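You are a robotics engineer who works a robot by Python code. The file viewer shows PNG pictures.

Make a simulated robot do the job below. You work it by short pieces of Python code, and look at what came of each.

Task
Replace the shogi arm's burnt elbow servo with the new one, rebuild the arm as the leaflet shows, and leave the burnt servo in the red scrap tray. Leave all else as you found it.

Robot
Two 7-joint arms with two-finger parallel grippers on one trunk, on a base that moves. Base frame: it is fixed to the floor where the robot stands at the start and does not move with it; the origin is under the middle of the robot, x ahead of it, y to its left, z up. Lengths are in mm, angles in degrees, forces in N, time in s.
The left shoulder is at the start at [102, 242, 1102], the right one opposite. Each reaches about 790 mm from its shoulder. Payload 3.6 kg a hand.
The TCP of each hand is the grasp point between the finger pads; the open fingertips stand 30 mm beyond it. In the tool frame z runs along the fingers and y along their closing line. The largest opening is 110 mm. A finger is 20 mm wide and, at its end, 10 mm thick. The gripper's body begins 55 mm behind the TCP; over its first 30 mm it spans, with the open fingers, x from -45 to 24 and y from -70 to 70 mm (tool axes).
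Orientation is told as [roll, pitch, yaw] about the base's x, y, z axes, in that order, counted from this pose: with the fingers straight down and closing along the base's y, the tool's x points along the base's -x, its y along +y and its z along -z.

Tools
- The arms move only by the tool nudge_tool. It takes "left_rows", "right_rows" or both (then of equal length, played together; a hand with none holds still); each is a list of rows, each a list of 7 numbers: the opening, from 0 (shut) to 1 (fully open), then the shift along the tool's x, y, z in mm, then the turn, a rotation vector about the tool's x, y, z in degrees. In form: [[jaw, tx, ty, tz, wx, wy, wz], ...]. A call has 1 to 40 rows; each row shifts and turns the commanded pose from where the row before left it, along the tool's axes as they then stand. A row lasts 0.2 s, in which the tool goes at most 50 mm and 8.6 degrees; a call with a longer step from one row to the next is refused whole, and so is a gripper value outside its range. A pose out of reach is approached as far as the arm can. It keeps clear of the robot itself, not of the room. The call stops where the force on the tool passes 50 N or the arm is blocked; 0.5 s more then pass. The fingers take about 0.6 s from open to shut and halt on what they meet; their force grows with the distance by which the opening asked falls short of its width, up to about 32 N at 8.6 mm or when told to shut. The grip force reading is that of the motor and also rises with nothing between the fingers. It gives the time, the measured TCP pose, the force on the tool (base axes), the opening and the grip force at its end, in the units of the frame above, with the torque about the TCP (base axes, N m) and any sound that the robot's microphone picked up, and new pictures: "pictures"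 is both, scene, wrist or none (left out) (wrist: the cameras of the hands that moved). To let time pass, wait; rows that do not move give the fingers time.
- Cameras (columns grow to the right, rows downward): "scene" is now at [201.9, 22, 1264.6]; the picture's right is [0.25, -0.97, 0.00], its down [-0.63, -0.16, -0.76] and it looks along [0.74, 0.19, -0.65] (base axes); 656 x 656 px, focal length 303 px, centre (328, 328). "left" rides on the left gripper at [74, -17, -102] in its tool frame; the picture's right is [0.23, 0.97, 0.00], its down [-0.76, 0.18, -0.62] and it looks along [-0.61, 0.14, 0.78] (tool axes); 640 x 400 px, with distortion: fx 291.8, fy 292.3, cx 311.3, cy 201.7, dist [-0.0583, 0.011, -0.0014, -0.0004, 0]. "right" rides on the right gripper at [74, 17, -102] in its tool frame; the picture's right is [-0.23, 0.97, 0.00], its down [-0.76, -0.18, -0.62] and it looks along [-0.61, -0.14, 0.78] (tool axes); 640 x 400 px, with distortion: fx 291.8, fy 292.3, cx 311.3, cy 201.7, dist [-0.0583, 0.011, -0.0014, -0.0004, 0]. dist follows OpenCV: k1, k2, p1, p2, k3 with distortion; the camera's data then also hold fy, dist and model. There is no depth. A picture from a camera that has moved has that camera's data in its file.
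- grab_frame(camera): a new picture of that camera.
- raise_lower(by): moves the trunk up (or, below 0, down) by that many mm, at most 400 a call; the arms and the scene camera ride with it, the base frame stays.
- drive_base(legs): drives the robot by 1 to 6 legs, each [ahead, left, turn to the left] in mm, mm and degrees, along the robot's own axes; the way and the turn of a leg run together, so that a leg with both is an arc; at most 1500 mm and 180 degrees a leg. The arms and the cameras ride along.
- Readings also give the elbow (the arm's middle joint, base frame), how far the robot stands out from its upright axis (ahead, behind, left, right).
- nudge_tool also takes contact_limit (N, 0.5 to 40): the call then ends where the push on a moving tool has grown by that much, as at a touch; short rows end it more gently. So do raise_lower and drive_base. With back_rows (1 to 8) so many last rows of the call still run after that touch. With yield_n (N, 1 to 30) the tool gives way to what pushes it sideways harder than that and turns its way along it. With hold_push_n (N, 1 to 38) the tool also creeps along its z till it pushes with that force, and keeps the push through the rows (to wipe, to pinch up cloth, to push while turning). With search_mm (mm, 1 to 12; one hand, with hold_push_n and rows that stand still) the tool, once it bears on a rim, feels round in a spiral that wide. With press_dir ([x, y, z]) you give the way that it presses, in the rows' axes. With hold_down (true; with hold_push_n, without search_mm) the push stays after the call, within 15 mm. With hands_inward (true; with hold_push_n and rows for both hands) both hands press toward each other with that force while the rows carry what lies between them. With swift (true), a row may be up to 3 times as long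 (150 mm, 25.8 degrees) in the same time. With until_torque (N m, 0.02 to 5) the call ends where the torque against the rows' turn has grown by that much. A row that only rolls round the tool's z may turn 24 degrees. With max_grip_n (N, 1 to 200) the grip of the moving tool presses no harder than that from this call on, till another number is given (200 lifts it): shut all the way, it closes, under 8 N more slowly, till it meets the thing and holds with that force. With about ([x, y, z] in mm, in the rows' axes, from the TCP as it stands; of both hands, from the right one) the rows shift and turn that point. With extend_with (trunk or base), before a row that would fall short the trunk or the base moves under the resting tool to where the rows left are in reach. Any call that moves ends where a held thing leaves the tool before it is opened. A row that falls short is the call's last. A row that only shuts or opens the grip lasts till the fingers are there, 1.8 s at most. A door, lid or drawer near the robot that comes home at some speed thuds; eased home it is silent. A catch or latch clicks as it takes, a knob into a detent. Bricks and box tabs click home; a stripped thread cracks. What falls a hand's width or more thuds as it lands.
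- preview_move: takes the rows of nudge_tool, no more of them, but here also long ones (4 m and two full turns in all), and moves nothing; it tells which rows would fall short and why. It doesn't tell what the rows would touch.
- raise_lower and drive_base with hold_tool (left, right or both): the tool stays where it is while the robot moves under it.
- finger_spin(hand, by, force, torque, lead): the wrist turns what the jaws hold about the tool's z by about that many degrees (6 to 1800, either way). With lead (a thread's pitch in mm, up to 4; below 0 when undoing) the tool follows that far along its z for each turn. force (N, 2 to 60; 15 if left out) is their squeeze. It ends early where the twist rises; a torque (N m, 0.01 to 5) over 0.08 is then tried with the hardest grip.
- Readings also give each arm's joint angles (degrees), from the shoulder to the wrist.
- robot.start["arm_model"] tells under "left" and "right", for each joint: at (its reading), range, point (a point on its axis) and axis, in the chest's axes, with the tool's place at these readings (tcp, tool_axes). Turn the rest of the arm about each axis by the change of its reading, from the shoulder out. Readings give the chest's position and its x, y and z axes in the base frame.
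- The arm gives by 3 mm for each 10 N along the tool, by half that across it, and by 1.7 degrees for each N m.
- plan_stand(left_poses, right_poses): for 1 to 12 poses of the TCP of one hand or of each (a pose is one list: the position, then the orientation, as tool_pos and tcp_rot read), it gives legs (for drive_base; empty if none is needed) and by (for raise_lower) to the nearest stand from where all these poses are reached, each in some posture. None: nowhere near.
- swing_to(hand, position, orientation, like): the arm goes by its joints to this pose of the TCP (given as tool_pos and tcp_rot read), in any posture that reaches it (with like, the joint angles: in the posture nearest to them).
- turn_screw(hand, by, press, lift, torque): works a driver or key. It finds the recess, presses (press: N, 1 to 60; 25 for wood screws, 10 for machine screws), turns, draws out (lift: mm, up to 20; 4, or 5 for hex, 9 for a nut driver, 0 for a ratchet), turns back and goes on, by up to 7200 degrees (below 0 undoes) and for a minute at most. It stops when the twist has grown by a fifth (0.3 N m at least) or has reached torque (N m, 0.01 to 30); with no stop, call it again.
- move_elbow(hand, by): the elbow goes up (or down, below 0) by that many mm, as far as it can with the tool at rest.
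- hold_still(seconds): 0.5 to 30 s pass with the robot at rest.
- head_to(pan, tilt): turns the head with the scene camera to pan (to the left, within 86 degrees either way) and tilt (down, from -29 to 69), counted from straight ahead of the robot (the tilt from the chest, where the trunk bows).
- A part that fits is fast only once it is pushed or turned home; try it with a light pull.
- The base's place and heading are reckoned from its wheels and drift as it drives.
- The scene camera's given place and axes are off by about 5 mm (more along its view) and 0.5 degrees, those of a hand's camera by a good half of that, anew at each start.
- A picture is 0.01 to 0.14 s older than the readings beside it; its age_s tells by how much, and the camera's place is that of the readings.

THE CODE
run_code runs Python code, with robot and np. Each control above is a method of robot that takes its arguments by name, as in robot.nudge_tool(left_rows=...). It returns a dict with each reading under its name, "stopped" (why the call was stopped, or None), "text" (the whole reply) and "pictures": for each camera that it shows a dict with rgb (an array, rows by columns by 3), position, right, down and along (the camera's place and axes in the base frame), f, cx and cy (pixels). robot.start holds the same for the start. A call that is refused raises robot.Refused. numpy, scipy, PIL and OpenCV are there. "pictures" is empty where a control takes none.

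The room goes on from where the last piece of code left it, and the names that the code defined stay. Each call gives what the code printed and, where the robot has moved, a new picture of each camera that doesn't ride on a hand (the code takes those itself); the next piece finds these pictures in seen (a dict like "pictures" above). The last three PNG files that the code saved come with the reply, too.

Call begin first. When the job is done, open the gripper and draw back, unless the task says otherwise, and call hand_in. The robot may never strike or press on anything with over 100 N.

Request:
begin()

```text
The code runs in /workdir/runs/start0.
t: 0.0
left_tool_pos: [476.0, 351.6, 1126.4]
left_tcp_rot: [0.0, 0.0, 0.1]
left_force: [-0.5, 0.1, 0.8]
left_torque: [0.02, 0.0, 0.04]
left_finger_gap: 109.9
left_grip_force: 0.0
left_joint angles: [151.3, 58.1, -114.8, 96.2, 163.9, -131.6, 84.1]
left_elbow: [235.8, 494.2, 1232.1]
right_tool_pos: [407.8, -61.1, 1184.8]
right_tcp_rot: [-0.1, 0.1, 0.0]
right_force: [0.1, -0.4, 0.9]
right_torque: [-0.04, 0.01, 0.06]
right_finger_gap: 109.8
right_grip_force: 0.0
right_joint angles: [143.9, 21.6, -88.3, 95.3, -95.4, 127.4, -146.8]
right_elbow: [329.3, -328.4, 1297.6]
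trunk travel left (down, up): [-219.0, 544.0]
robot x, y, heading: [1.8, 1.1, 0.0]
stands out: [525.0, 276.0, 566.0, 388.0]
chest position: [83.6, 0.7, 1105.3]
chest axes: [[0.9732, 0.0, -0.2298], [0.0, 1.0, -0.0001], [0.2298, 0.0001, 0.9732]]
head pan, tilt: [14.4, 40.2]
at 0 s; pictures: scene
```

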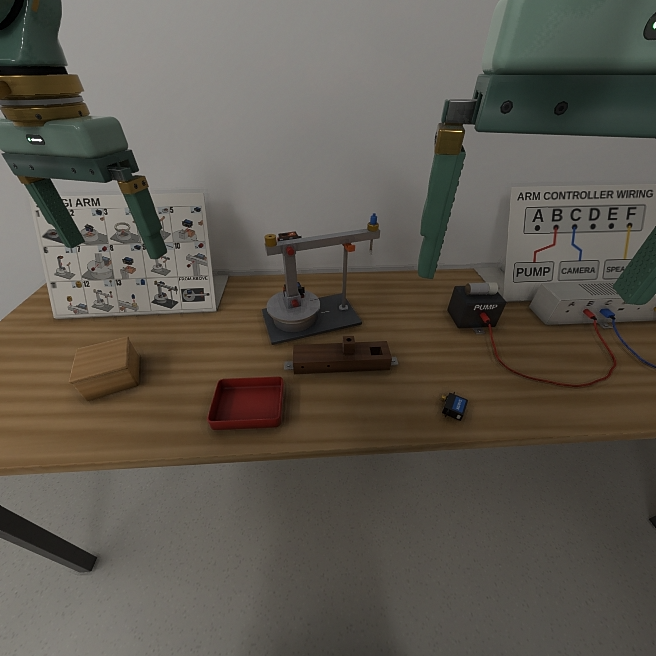

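```python
from PIL import Image
import cv2, json
print(robot.start.keys())
print(robot.start['arm_model'])
def save(p,name,box=None,s=1):
    a=p['rgb'] if isinstance(p,dict) else p
    im=Image.fromarray(a)
    if box: im=im.crop(box)
    if s!=1: im=im.resize((int(im.width*s),int(im.height*s)),Image.LANCZOS)
    im.save(name)
p=robot.start['pictures']['scene']
print({k:v for k,v in p.items() if k!='rgb'})
l=robot.grab_frame(camera='left'); r=robot.grab_frame(camera='right')
print(l.keys())
save(l['pictures']['left'],'l.png',s=1.5); save(r['pictures']['right'],'r.png',s=1.5)
save(p,'s.png',(180,180,480,460),4)
print({k:v for k,v in l['pictures']['left'].items() if k!='rgb'})
```

```text
dict_keys(['stopped', 'text', 't', 'left_tool_pos', 'left_tcp_rot', 'left_force', 'left_torque', 'left_finger_gap', 'left_grip_force', 'left_joint angles', 'left_elbow', 'right_tool_pos', 'right_tcp_rot', 'right_force', 'right_torque', 'right_finger_gap', 'right_grip_force', 'right_joint angles', 'right_elbow', 'trunk travel left (down, up)', 'robot x, y, heading', 'stands out', 'chest position', 'chest axes', 'head pan, tilt', 'pictures', 'arm_model'])
{'left': {'at': [151.31, 58.11, -114.79, 96.22, 163.86, -131.6, 84.13], 'range': [[-66.0, 170.0], [-23.0, 147.0], [-147.0, 147.0], [2.0, 144.0], [-164.0, 164.0], [-164.0, 164.0], [-172.0, 172.0]], 'point': [[19.3, 173.5, 0.2], [19.3, 241.6, 0.2], [43.0, 321.0, 43.6], [119.8, 492.5, 158.7], [194.6, 463.2, 212.5], [332.8, 351.8, 295.2], [345.5, 351.8, 241.7]], 'axis': [[0.0, -1.0, -0.0001], [-0.8775, -0.0001, 0.4796], [-0.2533, -0.849, -0.4636], [0.6258, 0.2216, -0.7478], [-0.7059, 0.5688, -0.4221], [-0.9535, -0.0905, 0.2876], [-0.2311, -0.0001, 0.9729]], 'slides': [False, False, False, False, False, False, False], 'tcp': [376.7, 351.8, 110.4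], 'tool_axes': [[-0.9729, -0.0021, -0.2311], [-0.0021, 1.0, -0.0004], [0.2311, 0.0001, -0.9729]]}, 'right': {'at': [143.92, 21.6, -88.28, 95.27, -95.45, 127.42, -146.79], 'range': [[-66.0, 170.0], [-23.0, 147.0], [-147.0, 147.0], [2.0, 144.0], [-164.0, 164.0], [-164.0, 164.0], [-172.0, 172.0]], 'point': [[19.3, -173.8, 0.1], [19.3, -241.9, 0.1], [70.5, -276.3, 70.5], [195.6, -329.6, 243.9], [225.0, -249.4, 289.1], [252.7, -61.6, 337.0], [265.3, -61.5, 283.5]], 'axis': [[0.0, -1.0, -0.0001], [0.8085, 0.0001, -0.5885], [0.5471, -0.3682, 0.7517], [-0.8147, -0.0279, 0.5793], [0.1412, 0.9592, 0.2448], [-0.3473, 0.7245, -0.5954], [0.2294, 0.0004, -0.9733]], 'slides': [False, False, False, False, False, False, False], 'tcp': [296.3, -61.5, 152.1], 'tool_axes': [[-0.9733, -0.0004, -0.2294], [-0.0005, 1.0, 0.0003], [0.2294, 0.0004, -0.9733]]}}
{'position': array([ 201.9,   22. , 1264.6]), 'right': array([ 0.2492, -0.9684,  0.    ]), 'down': array([-0.6257, -0.161 , -0.7632]), 'along': array([ 0.7391,  0.1902, -0.6461]), 'f': 302.8, 'cx': 328.0, 'cy': 328.0, 'age_s': 0.1}
dict_keys(['stopped', 'text', 'taken', 'pictures'])
{'position': array([ 401.2,  333.8, 1229.2]), 'right': array([-2.298e-01,  9.733e-01, -5.000e-04]), 'down': array([0.7601, 0.1797, 0.6245]), 'along': array([ 0.6079,  0.1431, -0.781 ]), 'f': 291.8, 'cx': 311.3, 'cy': 201.7, 'fy': 292.3, 'dist': array([-0.0583,  0.011 , -0.0014, -0.0004,  0.    ]), 'model': 'radial', 'age_s': 0.09}
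at 0 s; pictures: l.png, r.png, s.png
```

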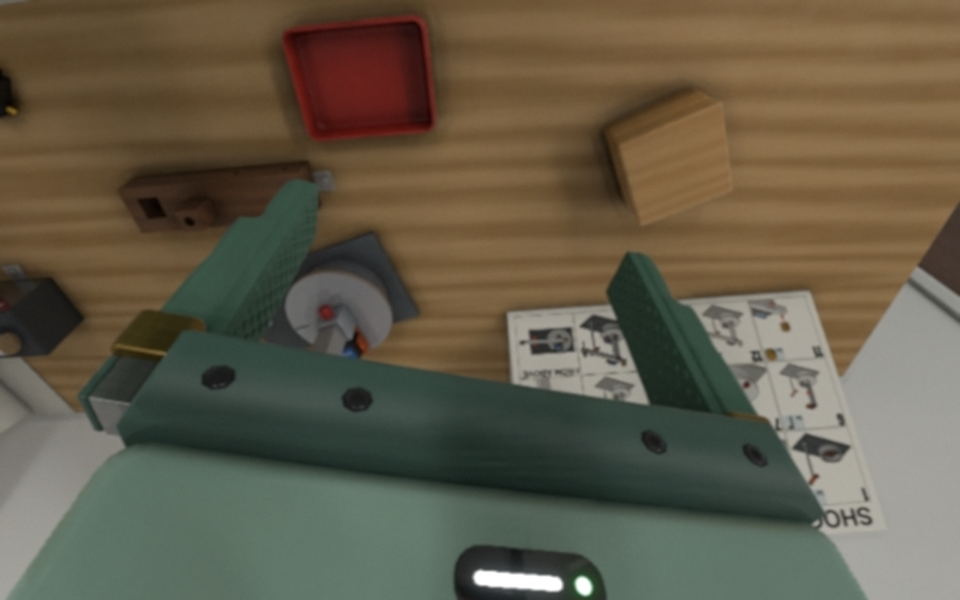

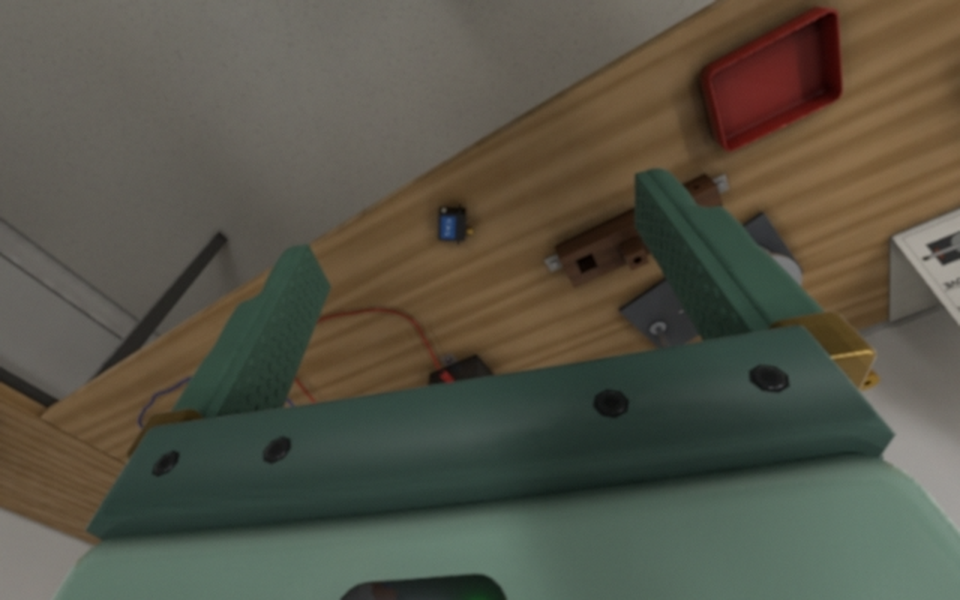

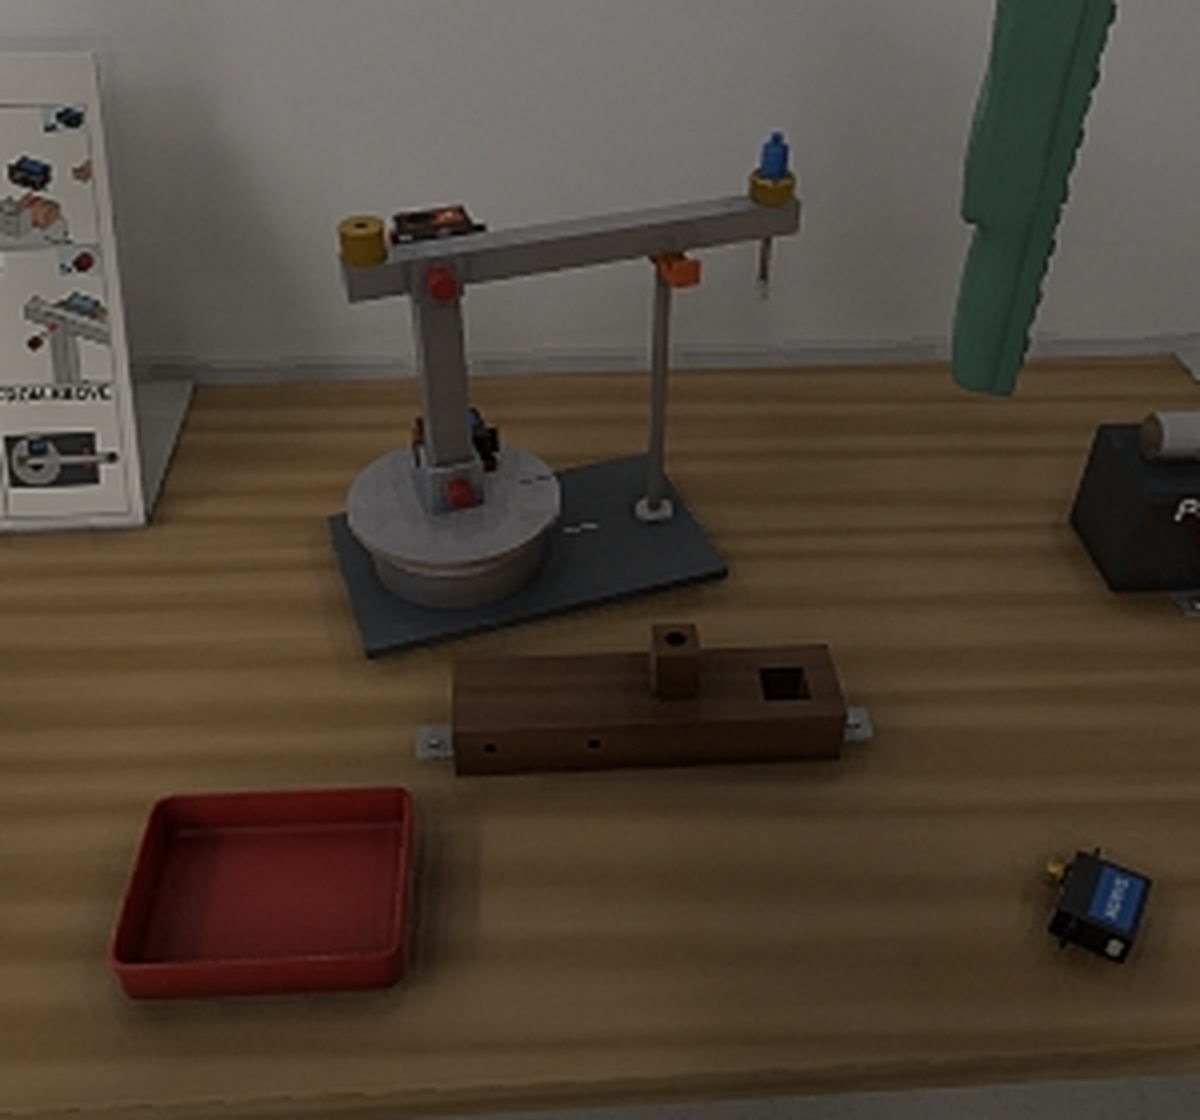

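```python
from scipy.spatial.transform import Rotation as Rot
np.set_printoptions(precision=2,suppress=True,linewidth=150)
R0=np.diag([-1.,1,-1])
def rpy2R(r): return Rot.from_euler('xyz',r,degrees=True).as_matrix()@R0
def R2rpy(R): return Rot.from_matrix(R@R0.T).as_euler('xyz',degrees=True)
def Kof(p): return np.array([[p['f'],0,p['cx']],[0,p.get('fy',p['f']),p['cy']],[0,0,1.]])
def Dof(p): return np.array(p.get('dist',np.zeros(5)),float)
def Rc(p): return np.array([p['right'],p['down'],p['along']],float)
def ray(p,u,v):
    n=cv2.undistortPoints(np.array([[[u,v]]],float),Kof(p),Dof(p))[0,0]
    d=Rc(p).T@np.array([n[0],n[1],1]); return np.array(p['position'],float),d/np.linalg.norm(d)
def proj(p,X):
    X=np.atleast_2d(np.array(X,float)); c=(X-p['position'])@Rc(p).T
    uv,_=cv2.projectPoints(c,np.zeros(3),np.zeros(3),Kof(p),Dof(p)); return uv[:,0,:].squeeze()
def onz(p,u,v,z):
    o,d=ray(p,u,v); return o+d*(z-o[2])/d[2]
def onplane(p,u,v,P,n):
    o,d=ray(p,u,v); n=np.array(n,float); return o+d*((np.array(P)-o)@n)/(d@n)
def tri(*obs):
    A=np.zeros((3,3));b=np.zeros(3);rs=[]
    for p,u,v in obs:
        o,d=ray(p,u,v);M=np.eye(3)-np.outer(d,d);A+=M;b+=M@o;rs.append((o,M))
    X=np.linalg.solve(A,b); return X,[round(float(np.linalg.norm(M@(X-o))),2) for o,M in rs]
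S0=p;L0=l['pictures']['left'];Rr0=r['pictures']['right']
def s4(u,v): return (S0,180+u/4,180+v/4)
print('tray corner',tri(s4(410,790),(L0,310/1.5,138/1.5),(Rr0,722/1.5,146/1.5)))
print('tray corner',tri(s4(115,965),(L0,425/1.5,18/1.5),(Rr0,835/1.5,10/1.5)))
print('bracket',tri(s4(435,742),(L0,323/1.5,180/1.5),(Rr0,720/1.5,183/1.5)))
print('hole',tri(s4(783,683),(L0,151/1.5,208/1.5),(Rr0,586/1.5,263/1.5)))
print('base corner',tri(s4(368,652),(L0,374/1.5,234/1.5),(Rr0,763/1.5,214/1.5)))
print('servo',tri(s4(1118,895),(Rr0,449/1.5,225/1.5)))
print('leaflet', tri((S0,216,310),(L0,507/1.5,312/1.5)),tri((S0,53,318),(L0,810/1.5,292/1.5)),tri((S0,29,195),(L0,885/1.5,527/1.5)))
print('red pin', tri(s4(460,492),(L0,326/1.5,313/1.5)))
```

```text
tray corner (array([572.85, 212.15, 783.79]), [3.14, 4.08, 6.55])
tray corner (array([447.47, 307.5 , 782.96]), [0.49, 0.99, 0.62])
bracket (array([627.34, 221.95, 763.7 ]), [0.15, 2.19, 2.32])
hole (array([690.3 ,  39.13, 793.28]), [1.15, 0.56, 1.56])
base corner (array([683.87, 285.02, 765.85]), [0.64, 0.71, 1.32])
servo (array([ 588.21, -127.94,  797.34]), [1.32, 1.32])
leaflet (array([753.92, 472.  , 780.11]), [0.21, 0.21]) (array([629.16, 871.69, 771.34]), [5.16, 5.16]) (array([ 678.78,  772.21, 1072.86]), [3.06, 3.06])
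red pin (array([759.44, 247.92, 838.31]), [0.47, 0.47])
at 0 s; pictures: none, as the robot has not moved
```

```python
for n,(u,v) in dict(e1=(0,475),e2=(656,437),back1=(230,275),back2=(474,268),lf1=(216,311),lf2=(53,318),blk=(90,400),blk2=(140,383),pump1=(457,328),pump2=(497,326),servo=(455,412),base1=(272,343),base2=(361,323),base3=(262,309),ctl=(548,325),jig1=(294,373),jig2=(390,369)).items():
    print(n,onz(S0,u,v,762))
r=robot.head_to(pan=45,tilt=30)
S1=r['pictures']['scene']; save(S1,'s.png',s=1.5)
r=robot.head_to(pan=-20,tilt=35)
S2=r['pictures']['scene']; save(S2,'s2.png',s=1.5)
print(r['text'])
```

```text
e1 [283.67 596.   762.  ]
e2 [ 629.71 -478.37  762.  ]
back1 [955.01 543.51 762.  ]
back2 [1200.49 -226.65  762.  ]
lf1 [770.15 486.42 762.  ]
lf2 [633.71 892.19 762.  ]
blk [441.46 576.53 762.  ]
blk2 [503.39 510.18 762.  ]
pump1 [ 859.43 -150.97  762.  ]
pump2 [ 893.65 -251.8   762.  ]
servo [ 594.48 -130.7   762.  ]
base1 [688.41 287.53 762.  ]
base2 [818.03  91.28 762.  ]
base3 [810.22 367.63 762.  ]
ctl [ 931.04 -380.84  762.  ]
jig1 [610.94 203.98 762.  ]
jig2 [674.97   1.96 762.  ]
t: 3.1
left_tool_pos: [476.4, 351.7, 1126.3]
left_tcp_rot: [0.0, 0.0, 0.1]
left_force: [-1.2, -0.2, 0.4]
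left_torque: [0.01, -0.02, 0.01]
left_finger_gap: 109.9
left_grip_force: 0.1
left_joint angles: [151.3, 58.1, -114.8, 96.1, 163.9, -131.6, 84.1]
left_elbow: [235.4, 492.8, 1234.9]
right_tool_pos: [408.2, -61.0, 1184.9]
right_tcp_rot: [-0.1, 0.1, 0.0]
right_force: [0.5, 0.3, -0.7]
right_torque: [0.0, -0.01, 0.0]
right_finger_gap: 109.8
right_grip_force: 0.1
right_joint angles: [143.9, 21.6, -88.3, 95.2, -95.5, 127.5, -146.9]
right_elbow: [329.3, -328.4, 1297.6]
trunk travel left (down, up): [-219.0, 544.0]
robot x, y, heading: [1.8, 1.1, 0.0]
stands out: [525.0, 276.0, 566.0, 388.0]
chest position: [83.6, 0.7, 1105.3]
chest axes: [[0.9732, 0.0, -0.2298], [0.0, 1.0, -0.0001], [0.2298, 0.0001, 0.9732]]
head pan, tilt: [-20.0, 35.1]
at 3 s; pictures: scene, s.png, s2.png
```

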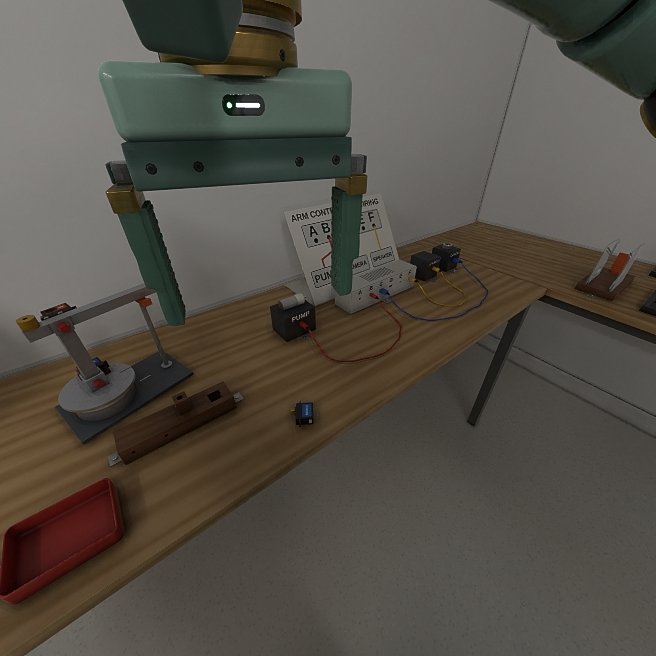

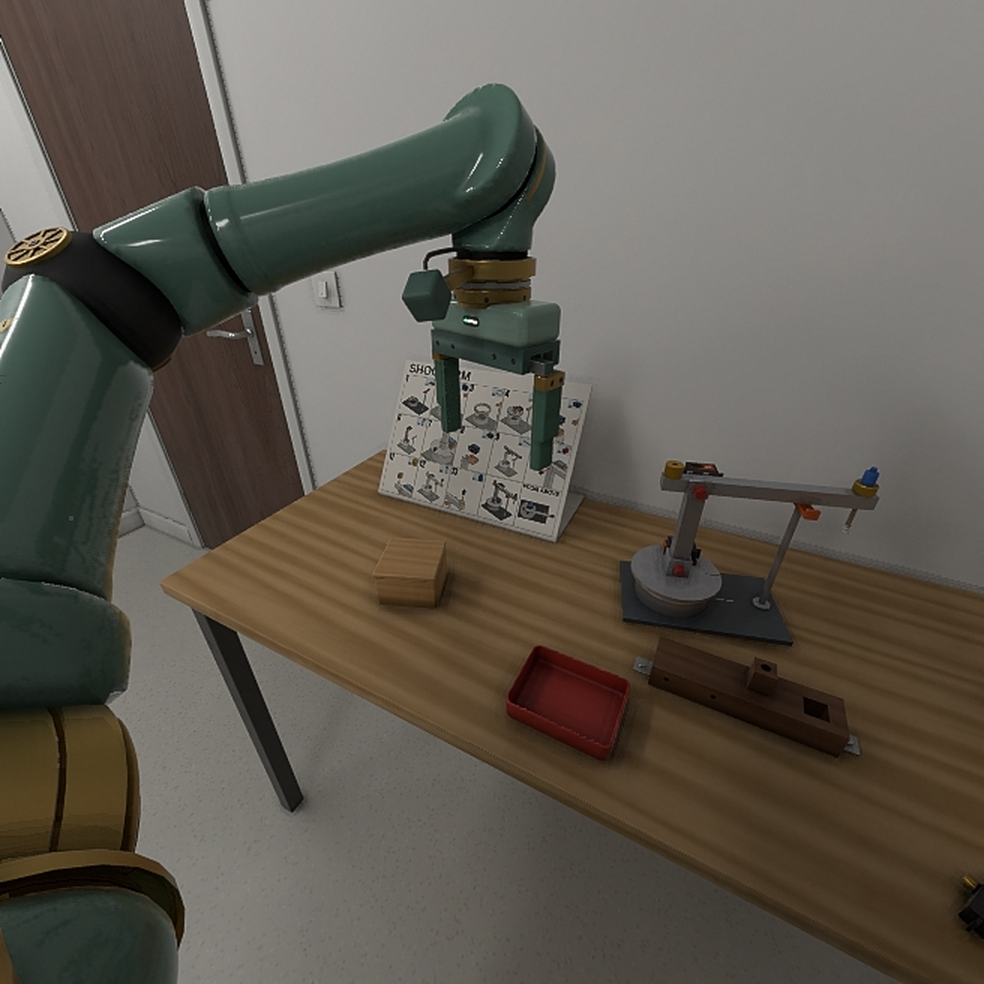

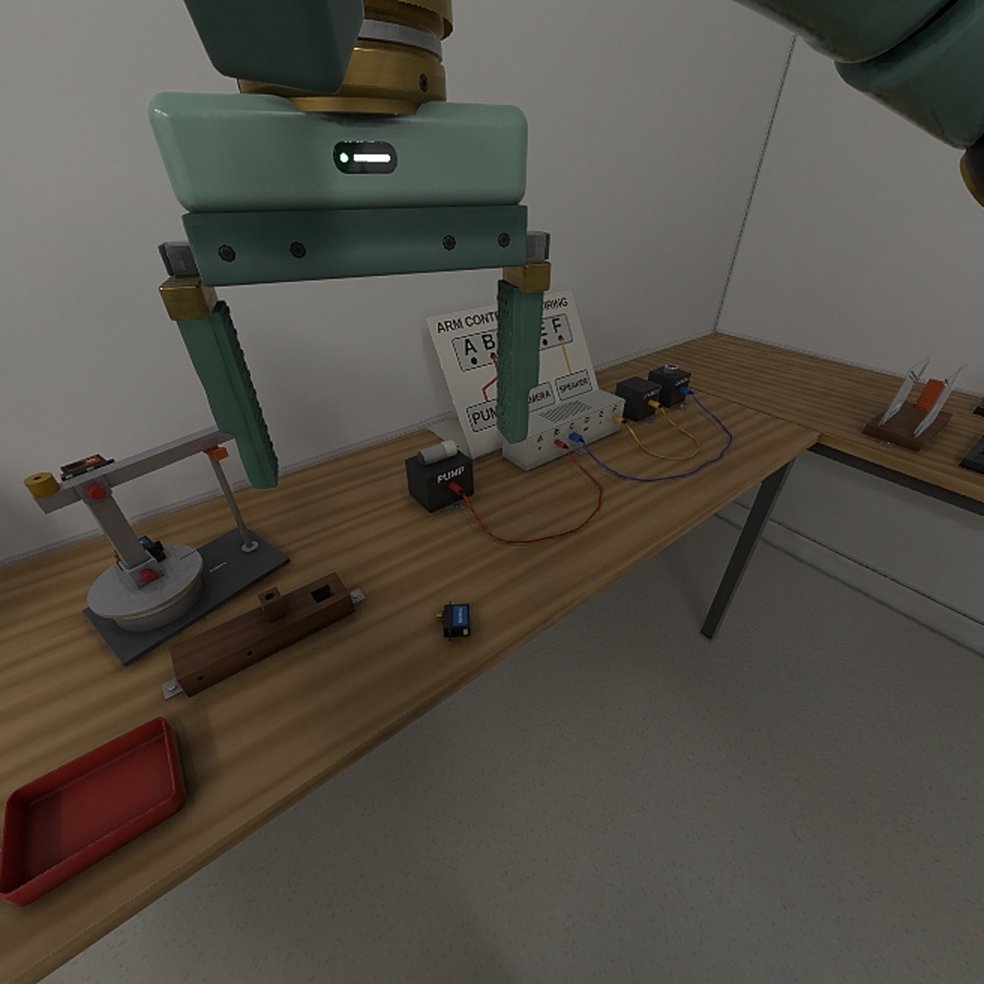

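```python
BR=tri((S0,216,311),(S1,557/1.5,541/1.5),(L0,507/1.5,312/1.5));print(BR)
BL=tri((S0,53,318),(S1,379/1.5,493/1.5),(L0,810/1.5,292/1.5));print(BL)
TL=tri((S1,406/1.5,361/1.5),(L0,885/1.5,527/1.5));print(TL)
state={}
def upd(r):
    global last
    if 'left_tool_pos' in r: state.update(r)
    last=r; return r
upd(r)
def pose(h): return np.array(state[h+'_tool_pos'],float),rpy2R(state[h+'_tcp_rot'])
jawc={'left':1.0,'right':1.0}
def mkrows(P0,Ra,P1,Rb,jaw,step=40,astep=8,n=None):
    rv=Rot.from_matrix(Ra.T@Rb).as_rotvec(degrees=True)
    d=np.array(P1,float)-P0
    if n is None: n=max(1,int(np.ceil(max(np.linalg.norm(d)/step,np.linalg.norm(rv)/astep))))
    rows=[];R=Ra.copy();dR=Rot.from_rotvec(rv/n,degrees=True).as_matrix()
    for i in range(n):
        rows.append([float(jaw)]+list(map(float,R.T@d/n))+list(map(float,rv/n)));R=R@dR
    return rows
def brief(r,h):
    print('t',r['t'],h,'pos',r[h+'_tool_pos'],'rot',r[h+'_tcp_rot'],'F',r[h+'_force'],'T',r[h+'_torque'],'gap',r[h+'_finger_gap'],'gf',r[h+'_grip_force'],'stop',r['stopped'])
    known=set(robot.start.keys())
    ex={k:v for k,v in r.items() if k not in known}
    if ex: print('   extra',ex)
def goto(h,P=None,R=None,jaw=None,step=40,astep=8,quiet=False,**kw):
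    P0,Ra=pose(h)
    if P is None:P=P0
    if R is None:R=Ra
    R=np.array(R,float)
    if R.shape==(3,):R=rpy2R(R)
    if jaw is None: jaw=jawc[h]
    jawc[h]=jaw
    rows=mkrows(P0,Ra,P,R,jaw,step,astep)
    for i in range(0,len(rows),40):
        r=upd(robot.nudge_tool(**{h+'_rows':rows[i:i+40]},**kw))
        if r['stopped']:break
    if not quiet or r['stopped']: brief(r,h)
    return r
def prev(h,P,R):
    P0,Ra=pose(h);R=np.array(R,float)
    if R.shape==(3,):R=rpy2R(R)
    r=robot.preview_move(**{h+'_rows':mkrows(P0,Ra,P,R,jawc[h])}); print(r['text']); return r
def cam(c): return robot.grab_frame(camera=c)['pictures'][c]
CAMP={'left':np.array([74,-17,-102.]),'right':np.array([74,17,-102.])}
R=rpy2R([0,-50,18]);print(R)
prev('left',[640,600,1000],[0,-50,18])
```

```text
(array([757.89, 473.19, 774.78]), [2.52, 2.57, 0.48])
(array([631.1 , 876.69, 767.09]), [5.15, 1.53, 5.36])
(array([ 743.79,  877.92, 1038.75]), [6.07, 6.07])
[[-0.61 -0.31  0.73]
 [-0.2   0.95  0.24]
 [-0.77  0.   -0.64]]
every row is in reach
at 3 s; pictures: scene
```

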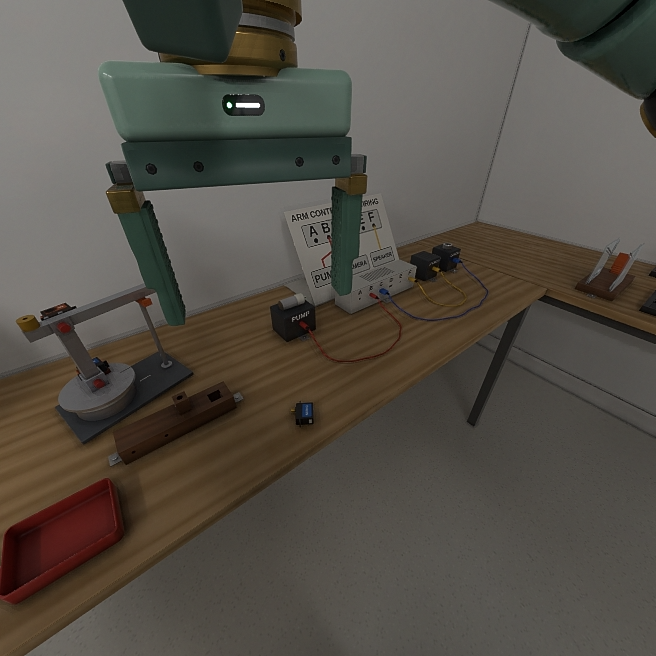

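```python
goto('left',[630,640,1000],[0,-45,18])
A1=cam('left'); Image.fromarray(A1['rgb'][::-1,::-1]).resize((1280,800),Image.LANCZOS).save('l.png')
r=upd(robot.head_to(pan=35,tilt=30))
```

```text
t 5.5 left pos [629.1, 639.2, 1000.0] rot [0.0, -45.2, 18.1] F [-0.1, 0.1, 0.9] T [-0.02, 0.05, 0.0] gap 109.9 gf 0.0 stop None
   extra {"left joints allow a turn about the tool's z of": [200.0, -140.0]}
at 7 s; pictures: scene, l.png
```

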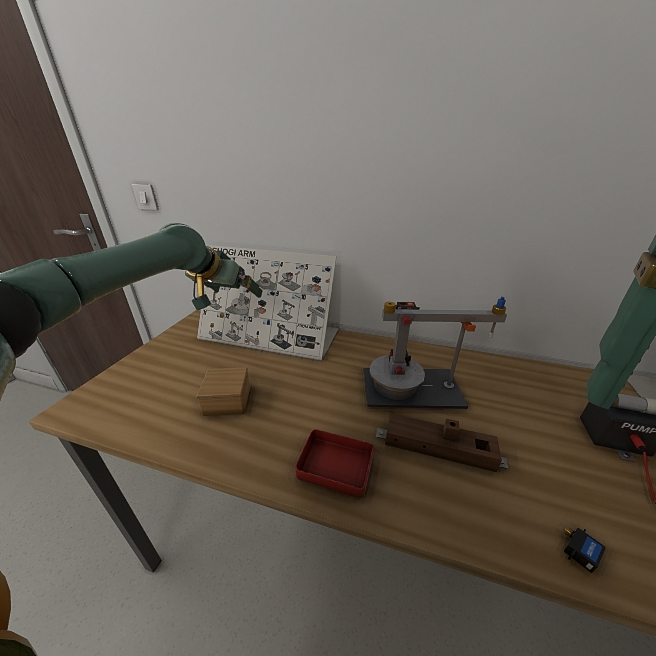

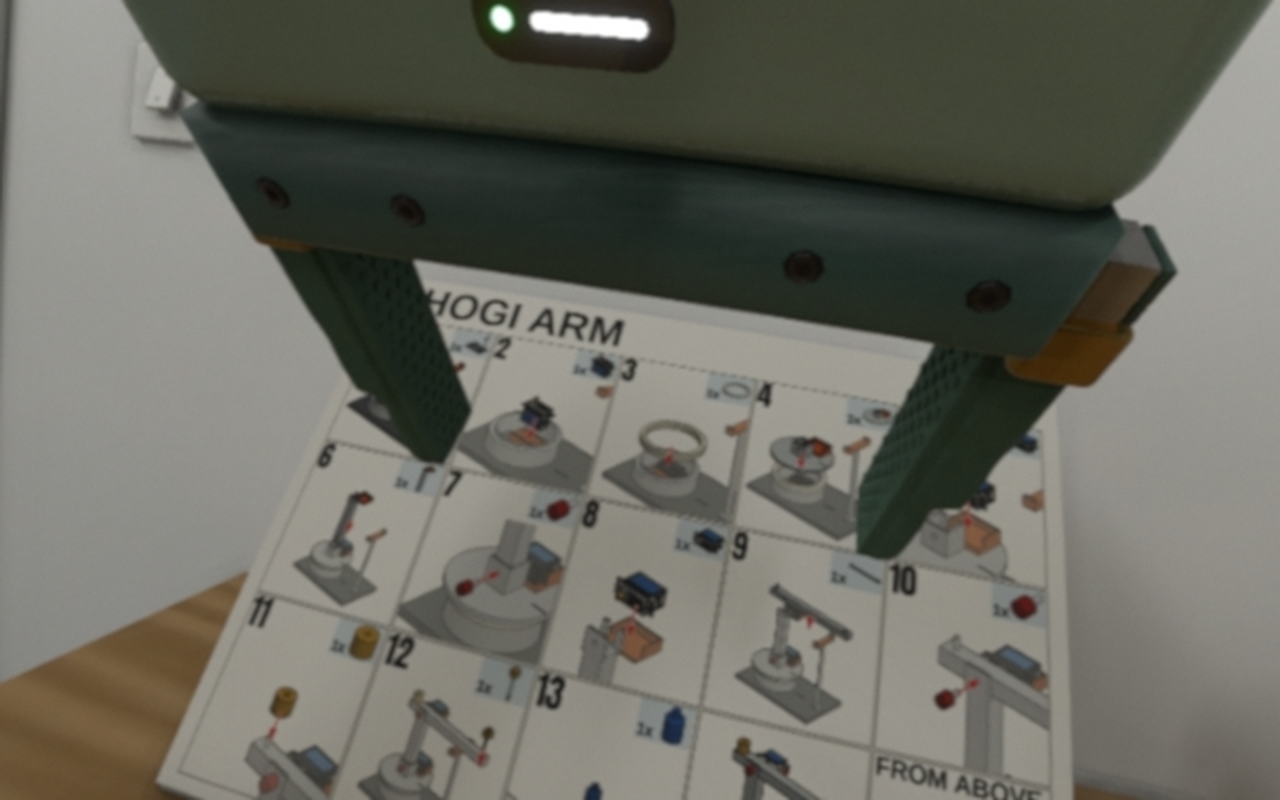

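```python
def fl(p,U,V,s=2): return (p,639.5-(U+.5)/s,399.5-(V+.5)/s)
def showf(p,name='l.png',s=2): Image.fromarray(p['rgb'][::-1,::-1]).resize((640*s,400*s),Image.LANCZOS).save(name)
goto('left',[655,560,930],[0,-45,18])
A2=cam('left'); showf(A2)
print(tri(fl(A1,160,783),(S1,379/1.5,493/1.5),(L0,810/1.5,292/1.5)))
```

```text
t 8.8 left pos [653.9, 558.6, 930.8] rot [-0.1, -44.7, 17.7] F [-1.0, 0.3, 0.1] T [-0.01, -0.01, -0.01] gap 109.9 gf 0.0 stop None
   extra {"left joints allow a turn about the tool's z of": [220.0, -120.0]}
(array([642.62, 892.86, 752.82]), [1.8, 3.31, 2.26])
at 9 s; pictures: scene, l.png
```

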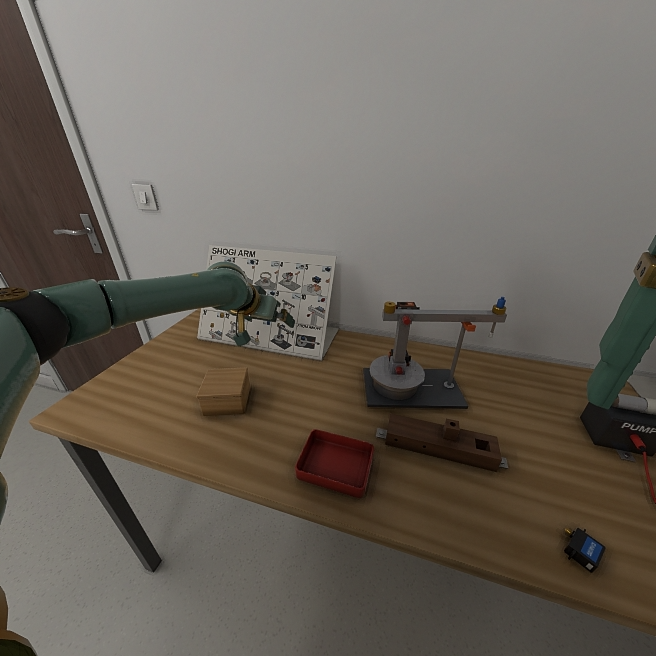

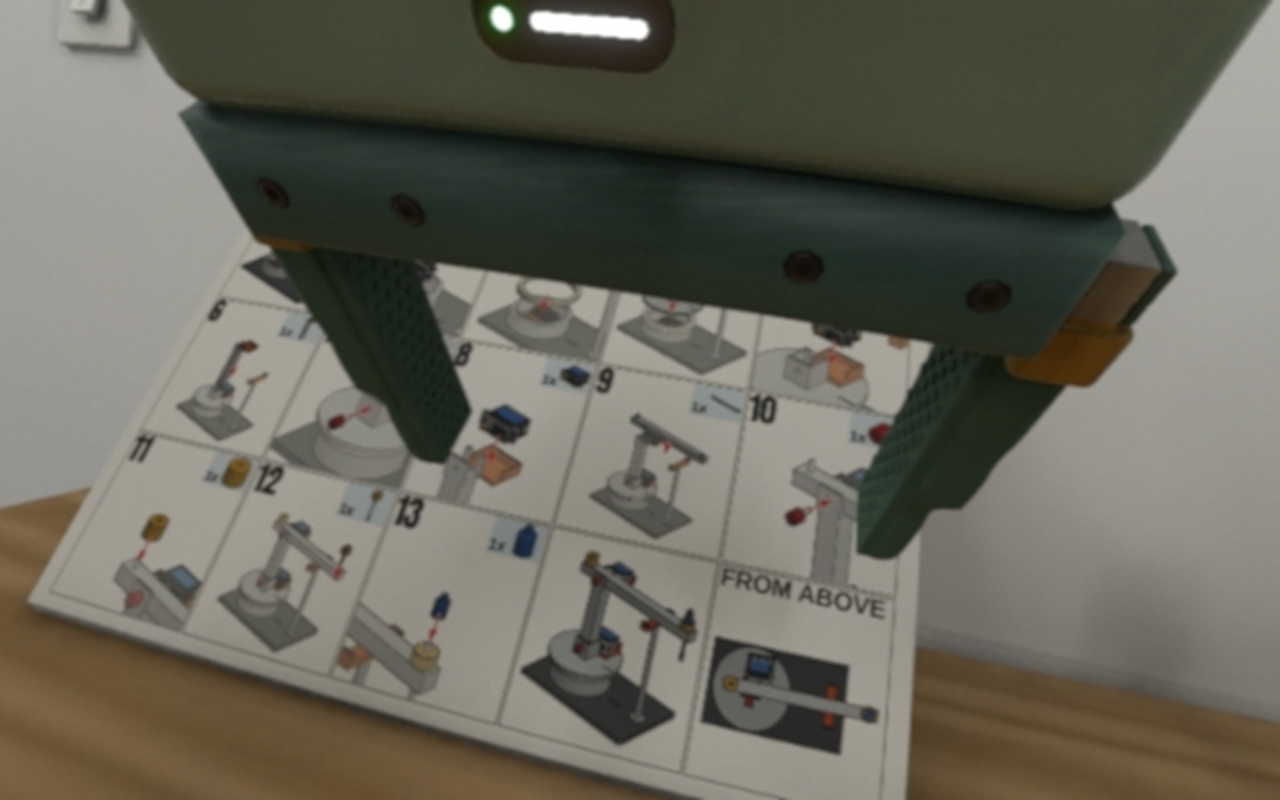

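```python
pts=[]
for a,b in [((730,527),(592,364)),((534,672),(393,494)),((872,752),(718,564)),((250,592),(130,432)),((318,441),(210,297)),((160,783),(30,603)),((886,561),(748,392))]:
    X,e=tri(fl(A1,*a),fl(A2,*b));print(X,e);pts.append(X)
pts=np.array(pts);c=pts.mean(0);n=np.linalg.svd(pts-c)[2][2];n*=-np.sign(n[0]);print(c,n)
LC,LN=c,n
for nm,a in dict(p8=(635,600),p9=(790,650),p10=(975,690)).items(): print(nm,onplane(*fl(A1,*a),LC,LN))
for nm,a in dict(p11=(160,580),p12=(280,580),p13=(400,650),fin=(600,650),above=(790,700)).items(): print(nm,onplane(*fl(A2,*a),LC,LN))
print((pose('left')[0]-LC)@LN)
```

```text
[800.82 672.85 922.1 ] [0.6, 0.6]
[733.86 735.08 845.23] [0.11, 0.11]
[788.5  582.13 844.43] [0.29, 0.29]
[682.47 888.77 845.98] [0.28, 0.28]
[724.17 902.17 921.88] [0.46, 0.46]
[638.6  878.7  764.96] [0.01, 0.01]
[830.86 596.23 920.5 ] [0.6, 0.6]
[742.75 750.85 866.44] [-0.82 -0.29  0.49]
p8 [768.28 704.15 882.06]
p9 [790.82 628.34 875.74]
p10 [819.56 544.88 875.37]
p11 [671.2  821.88 787.85]
p12 [697.99 765.76 800.11]
p13 [713.56 697.31 786.39]
fin [751.95 616.5  803.74]
above [778.36 536.45 801.44]
159.63125800226933
at 9 s; pictures: none, as the robot has not moved
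```

```python
Rl=rpy2R([0,-58,19])
def lp(X,d=62,xo=25): return np.array(X)-Rl@np.array([xo,0,d])
for X in ([768,704,882],[805,585,875],[685,790,800],[765,575,803]):
    print(lp(X)); prev('left',lp(X),Rl)
```

```text
[730.81 691.2  936.06]
left hand would fall short: row 4 (row 4: the arm is stretched; short by 28.0 mm and 2.0 degrees; the last pose is in reach with the trunk moved by -100.0 mm; with extend_with the robot looks for a place from which the rows are in reach)
[767.81 572.2  929.06]
every row is in reach
[647.81 777.2  854.06]
left hand would fall short: row 5, 6 (row 5: the arm is stretched; short by 17.0 mm and 1.0 degrees; the last pose is in reach with the trunk moved by -100.0 mm; with extend_with the robot looks for a place from which the rows are in reach)
[727.81 562.2  857.06]
every row is in reach
at 9 s; pictures: scene
```

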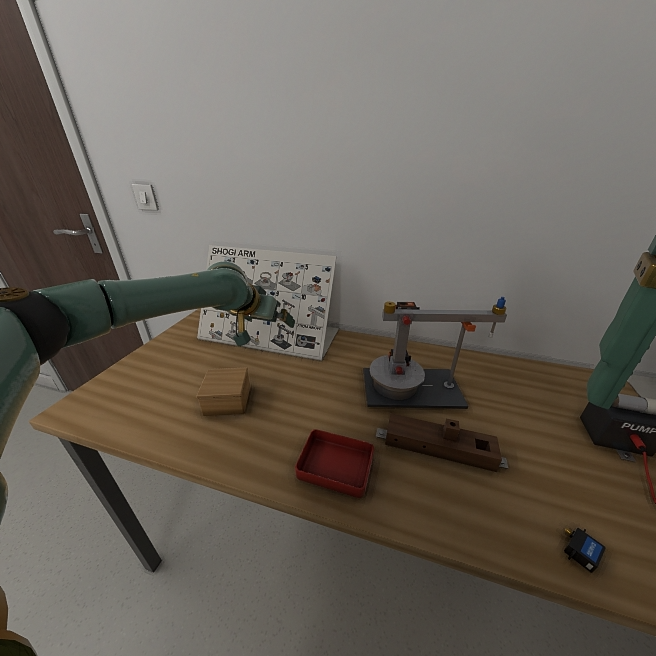

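```python
LU=np.cross([0,0,1],LN);LU/=np.linalg.norm(LU);LV=np.cross(LN,LU)
print(LU,LV)
def rect(p,C,U,V,w,h,s,name=None,gain=1.0):
    a=(np.arange(int(w*s))/s-w/2);b=(h/2-np.arange(int(h*s))/s)
    X=np.array(C,float)+a[None,:,None]*np.array(U,float)+b[:,None,None]*np.array(V,float)
    c=(X-p['position'])@Rc(p).T;x=c[...,0]/c[...,2];y=c[...,1]/c[...,2]
    k1,k2,p1,p2,k3=Dof(p);r2=x*x+y*y;g=1+k1*r2+k2*r2*r2
    xd=x*g+2*p1*x*y+p2*(r2+2*x*x);yd=y*g+p1*(r2+2*y*y)+2*p2*x*y
    K=Kof(p);im=cv2.remap(p['rgb'],(K[0,0]*xd+K[0,2]).astype('f4'),(K[1,1]*yd+K[1,2]).astype('f4'),cv2.INTER_CUBIC)
    im=np.clip(im.astype(float)*gain,0,255).astype('u1')
    if name: Image.fromarray(im).save(name)
    return im
def sharp(p,sig=1.2,k=1.2):
    q=dict(p);a=p['rgb'].astype('f4');q['rgb']=np.clip(a+k*(a-cv2.GaussianBlur(a,(0,0),sig)),0,255).astype('u1');return q
goto('left',lp([805,585,875]),Rl);A3=cam('left')
rect(sharp(A3),[805,585,875],LU,LV,190,120,6,'a.png',1.3)
goto('left',lp([765,575,803]),Rl);A4=cam('left')
rect(sharp(A4),[765,575,803],LU,LV,190,120,6,'b.png',1.3)
```

```text
[ 0.33 -0.94  0.  ] [0.46 0.16 0.87]
t 10.1 left pos [768.5, 574.7, 928.5] rot [0.1, -57.9, 19.0] F [0.5, -0.1, 0.5] T [-0.01, -0.01, 0.02] gap 109.9 gf 0.0 stop None
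   extra {"left joints allow a turn about the tool's z of": [200.0, -140.0]}
t 11.4 left pos [727.9, 561.0, 857.5] rot [0.1, -58.1, 19.1] F [0.3, -0.4, 0.8] T [0.01, -0.01, 0.02] gap 109.9 gf 0.0 stop None
   extra {"left joints allow a turn about the tool's z of": [290.0, -270.0]}
at 11 s; pictures: scene, a.png, b.png
```

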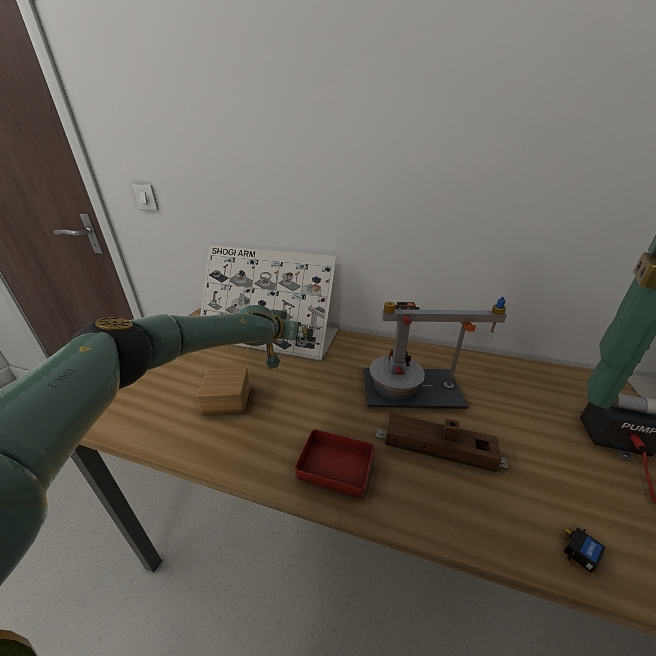

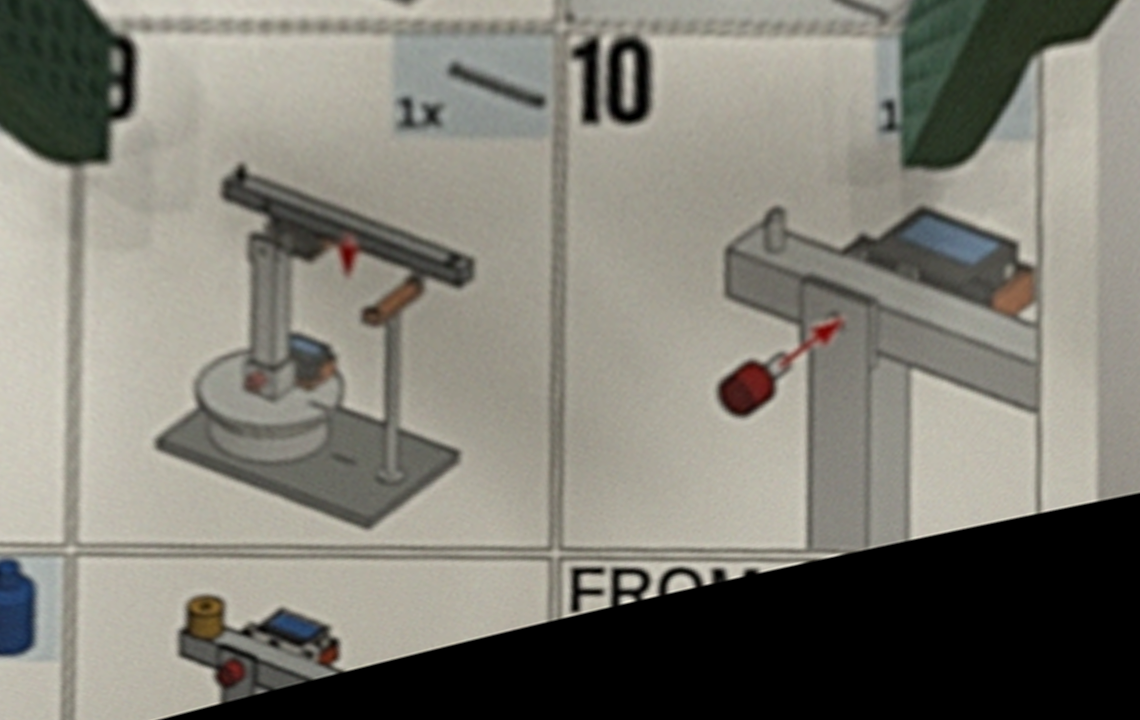

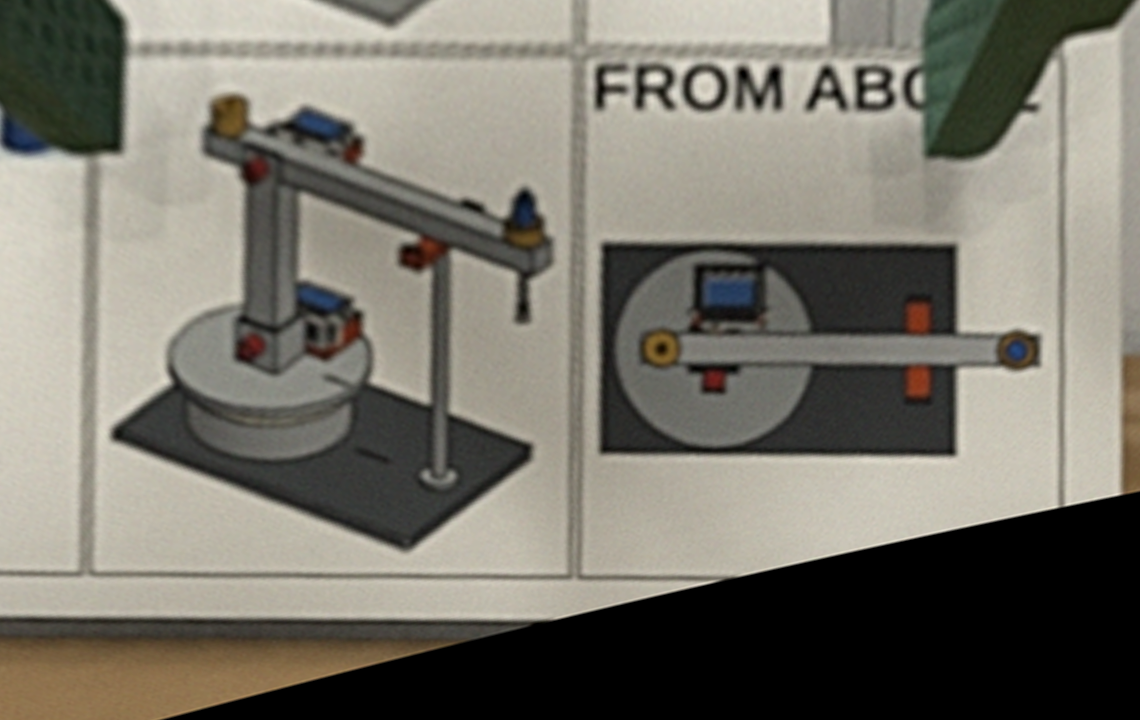

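```python
goto('left',[660,620,1060],Rl)
r=upd(robot.raise_lower(by=-110));print(r['text'])
prev('left',lp([768,704,882]),Rl)
```

```text
t 13.0 left pos [658.8, 620.7, 1059.7] rot [0.1, -58.0, 19.1] F [0.3, 0.6, -0.6] T [0.0, -0.01, 0.01] gap 109.9 gf 0.1 stop None
   extra {"left joints allow a turn about the tool's z of": [210.0, -130.0]}
t: 14.9
left_tool_pos: [656.7, 621.0, 951.8]
left_tcp_rot: [0.1, -58.1, 19.0]
left_force: [-0.4, -1.2, 0.4]
left_torque: [-0.01, 0.0, -0.02]
left_finger_gap: 109.9
left_grip_force: 0.1
left_joint angles: [83.3, 79.3, -45.6, 83.3, 77.3, -60.9, 41.2]
left_elbow: [223.8, 543.8, 974.1]
right_tool_pos: [405.8, -61.6, 1075.2]
right_tcp_rot: [0.0, 0.0, 0.1]
right_force: [-0.4, -0.6, -0.1]
right_torque: [0.02, -0.01, -0.01]
right_finger_gap: 109.8
right_grip_force: 0.0
right_joint angles: [151.8, 23.4, -83.0, 103.8, -92.1, 126.5, -137.5]
right_elbow: [372.0, -339.3, 1191.3]
trunk travel left (down, up): [-114.0, 649.0]
robot x, y, heading: [1.7, 1.1, 0.0]
stands out: [707.0, 275.0, 693.0, 397.0]
chest position: [129.8, 0.0, 999.4]
chest axes: [[0.9332, 0.0, -0.3594], [0.0, 1.0, -0.0001], [0.3594, 0.0001, 0.9332]]
head pan, tilt: [35.1, 30.0]
every row is in reach
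at 15 s; pictures: scene
```

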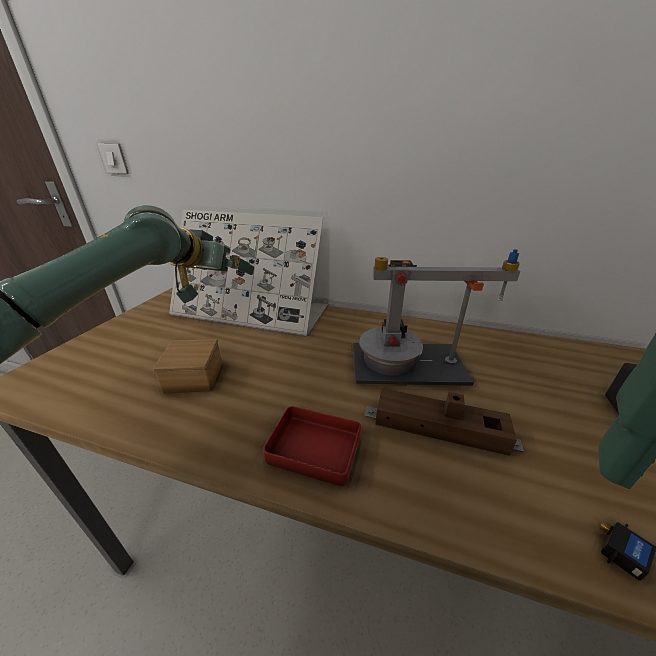

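```python
goto('left',lp([768,704,878],d=55),Rl);A5=cam('left')
rect(sharp(A5),[768,704,885],LU,LV,130,100,9,'a.png',1.3)
goto('left',lp([725,720,805],d=60),Rl);A6=cam('left')
rect(sharp(A6),[712,735,803],LU,LV,190,110,6,'b.png',1.3)
goto('left',lp([690,800,805],d=62),Rl);A7=cam('left')
rect(sharp(A7),[686,805,803],LU,LV,190,110,6,'c.png',1.3)
```

```text
t 16.0 left pos [738.1, 693.1, 927.1] rot [-0.3, -57.9, 19.3] F [-0.1, 1.2, 0.0] T [-0.01, 0.01, -0.02] gap 109.9 gf 0.1 stop None
   extra {"left joints allow a turn about the tool's z of": [170.0, -170.0]}
t 17.1 left pos [690.1, 707.4, 857.4] rot [-0.2, -58.1, 19.4] F [0.2, 0.0, 0.5] T [0.01, 0.03, 0.03] gap 109.9 gf 0.0 stop None
   extra {"left joints allow a turn about the tool's z of": [170.0, -160.0]}
t 18.2 left pos [655.2, 779.2, 858.8] rot [0.4, -57.9, 18.4] F [0.0, 1.6, -0.2] T [-0.02, 0.0, 0.01] gap 109.9 gf 0.1 stop None
   extra {'left hand out of reach, approached as far as the arm can': 'row 3 (row 3: the arm is stretched; short by 9.0 mm and 0.0 degrees)', "left joints allow a turn about the tool's z of": [140.0, -210.0]}
at 18 s; pictures: scene, a.png, b.png, c.png
```

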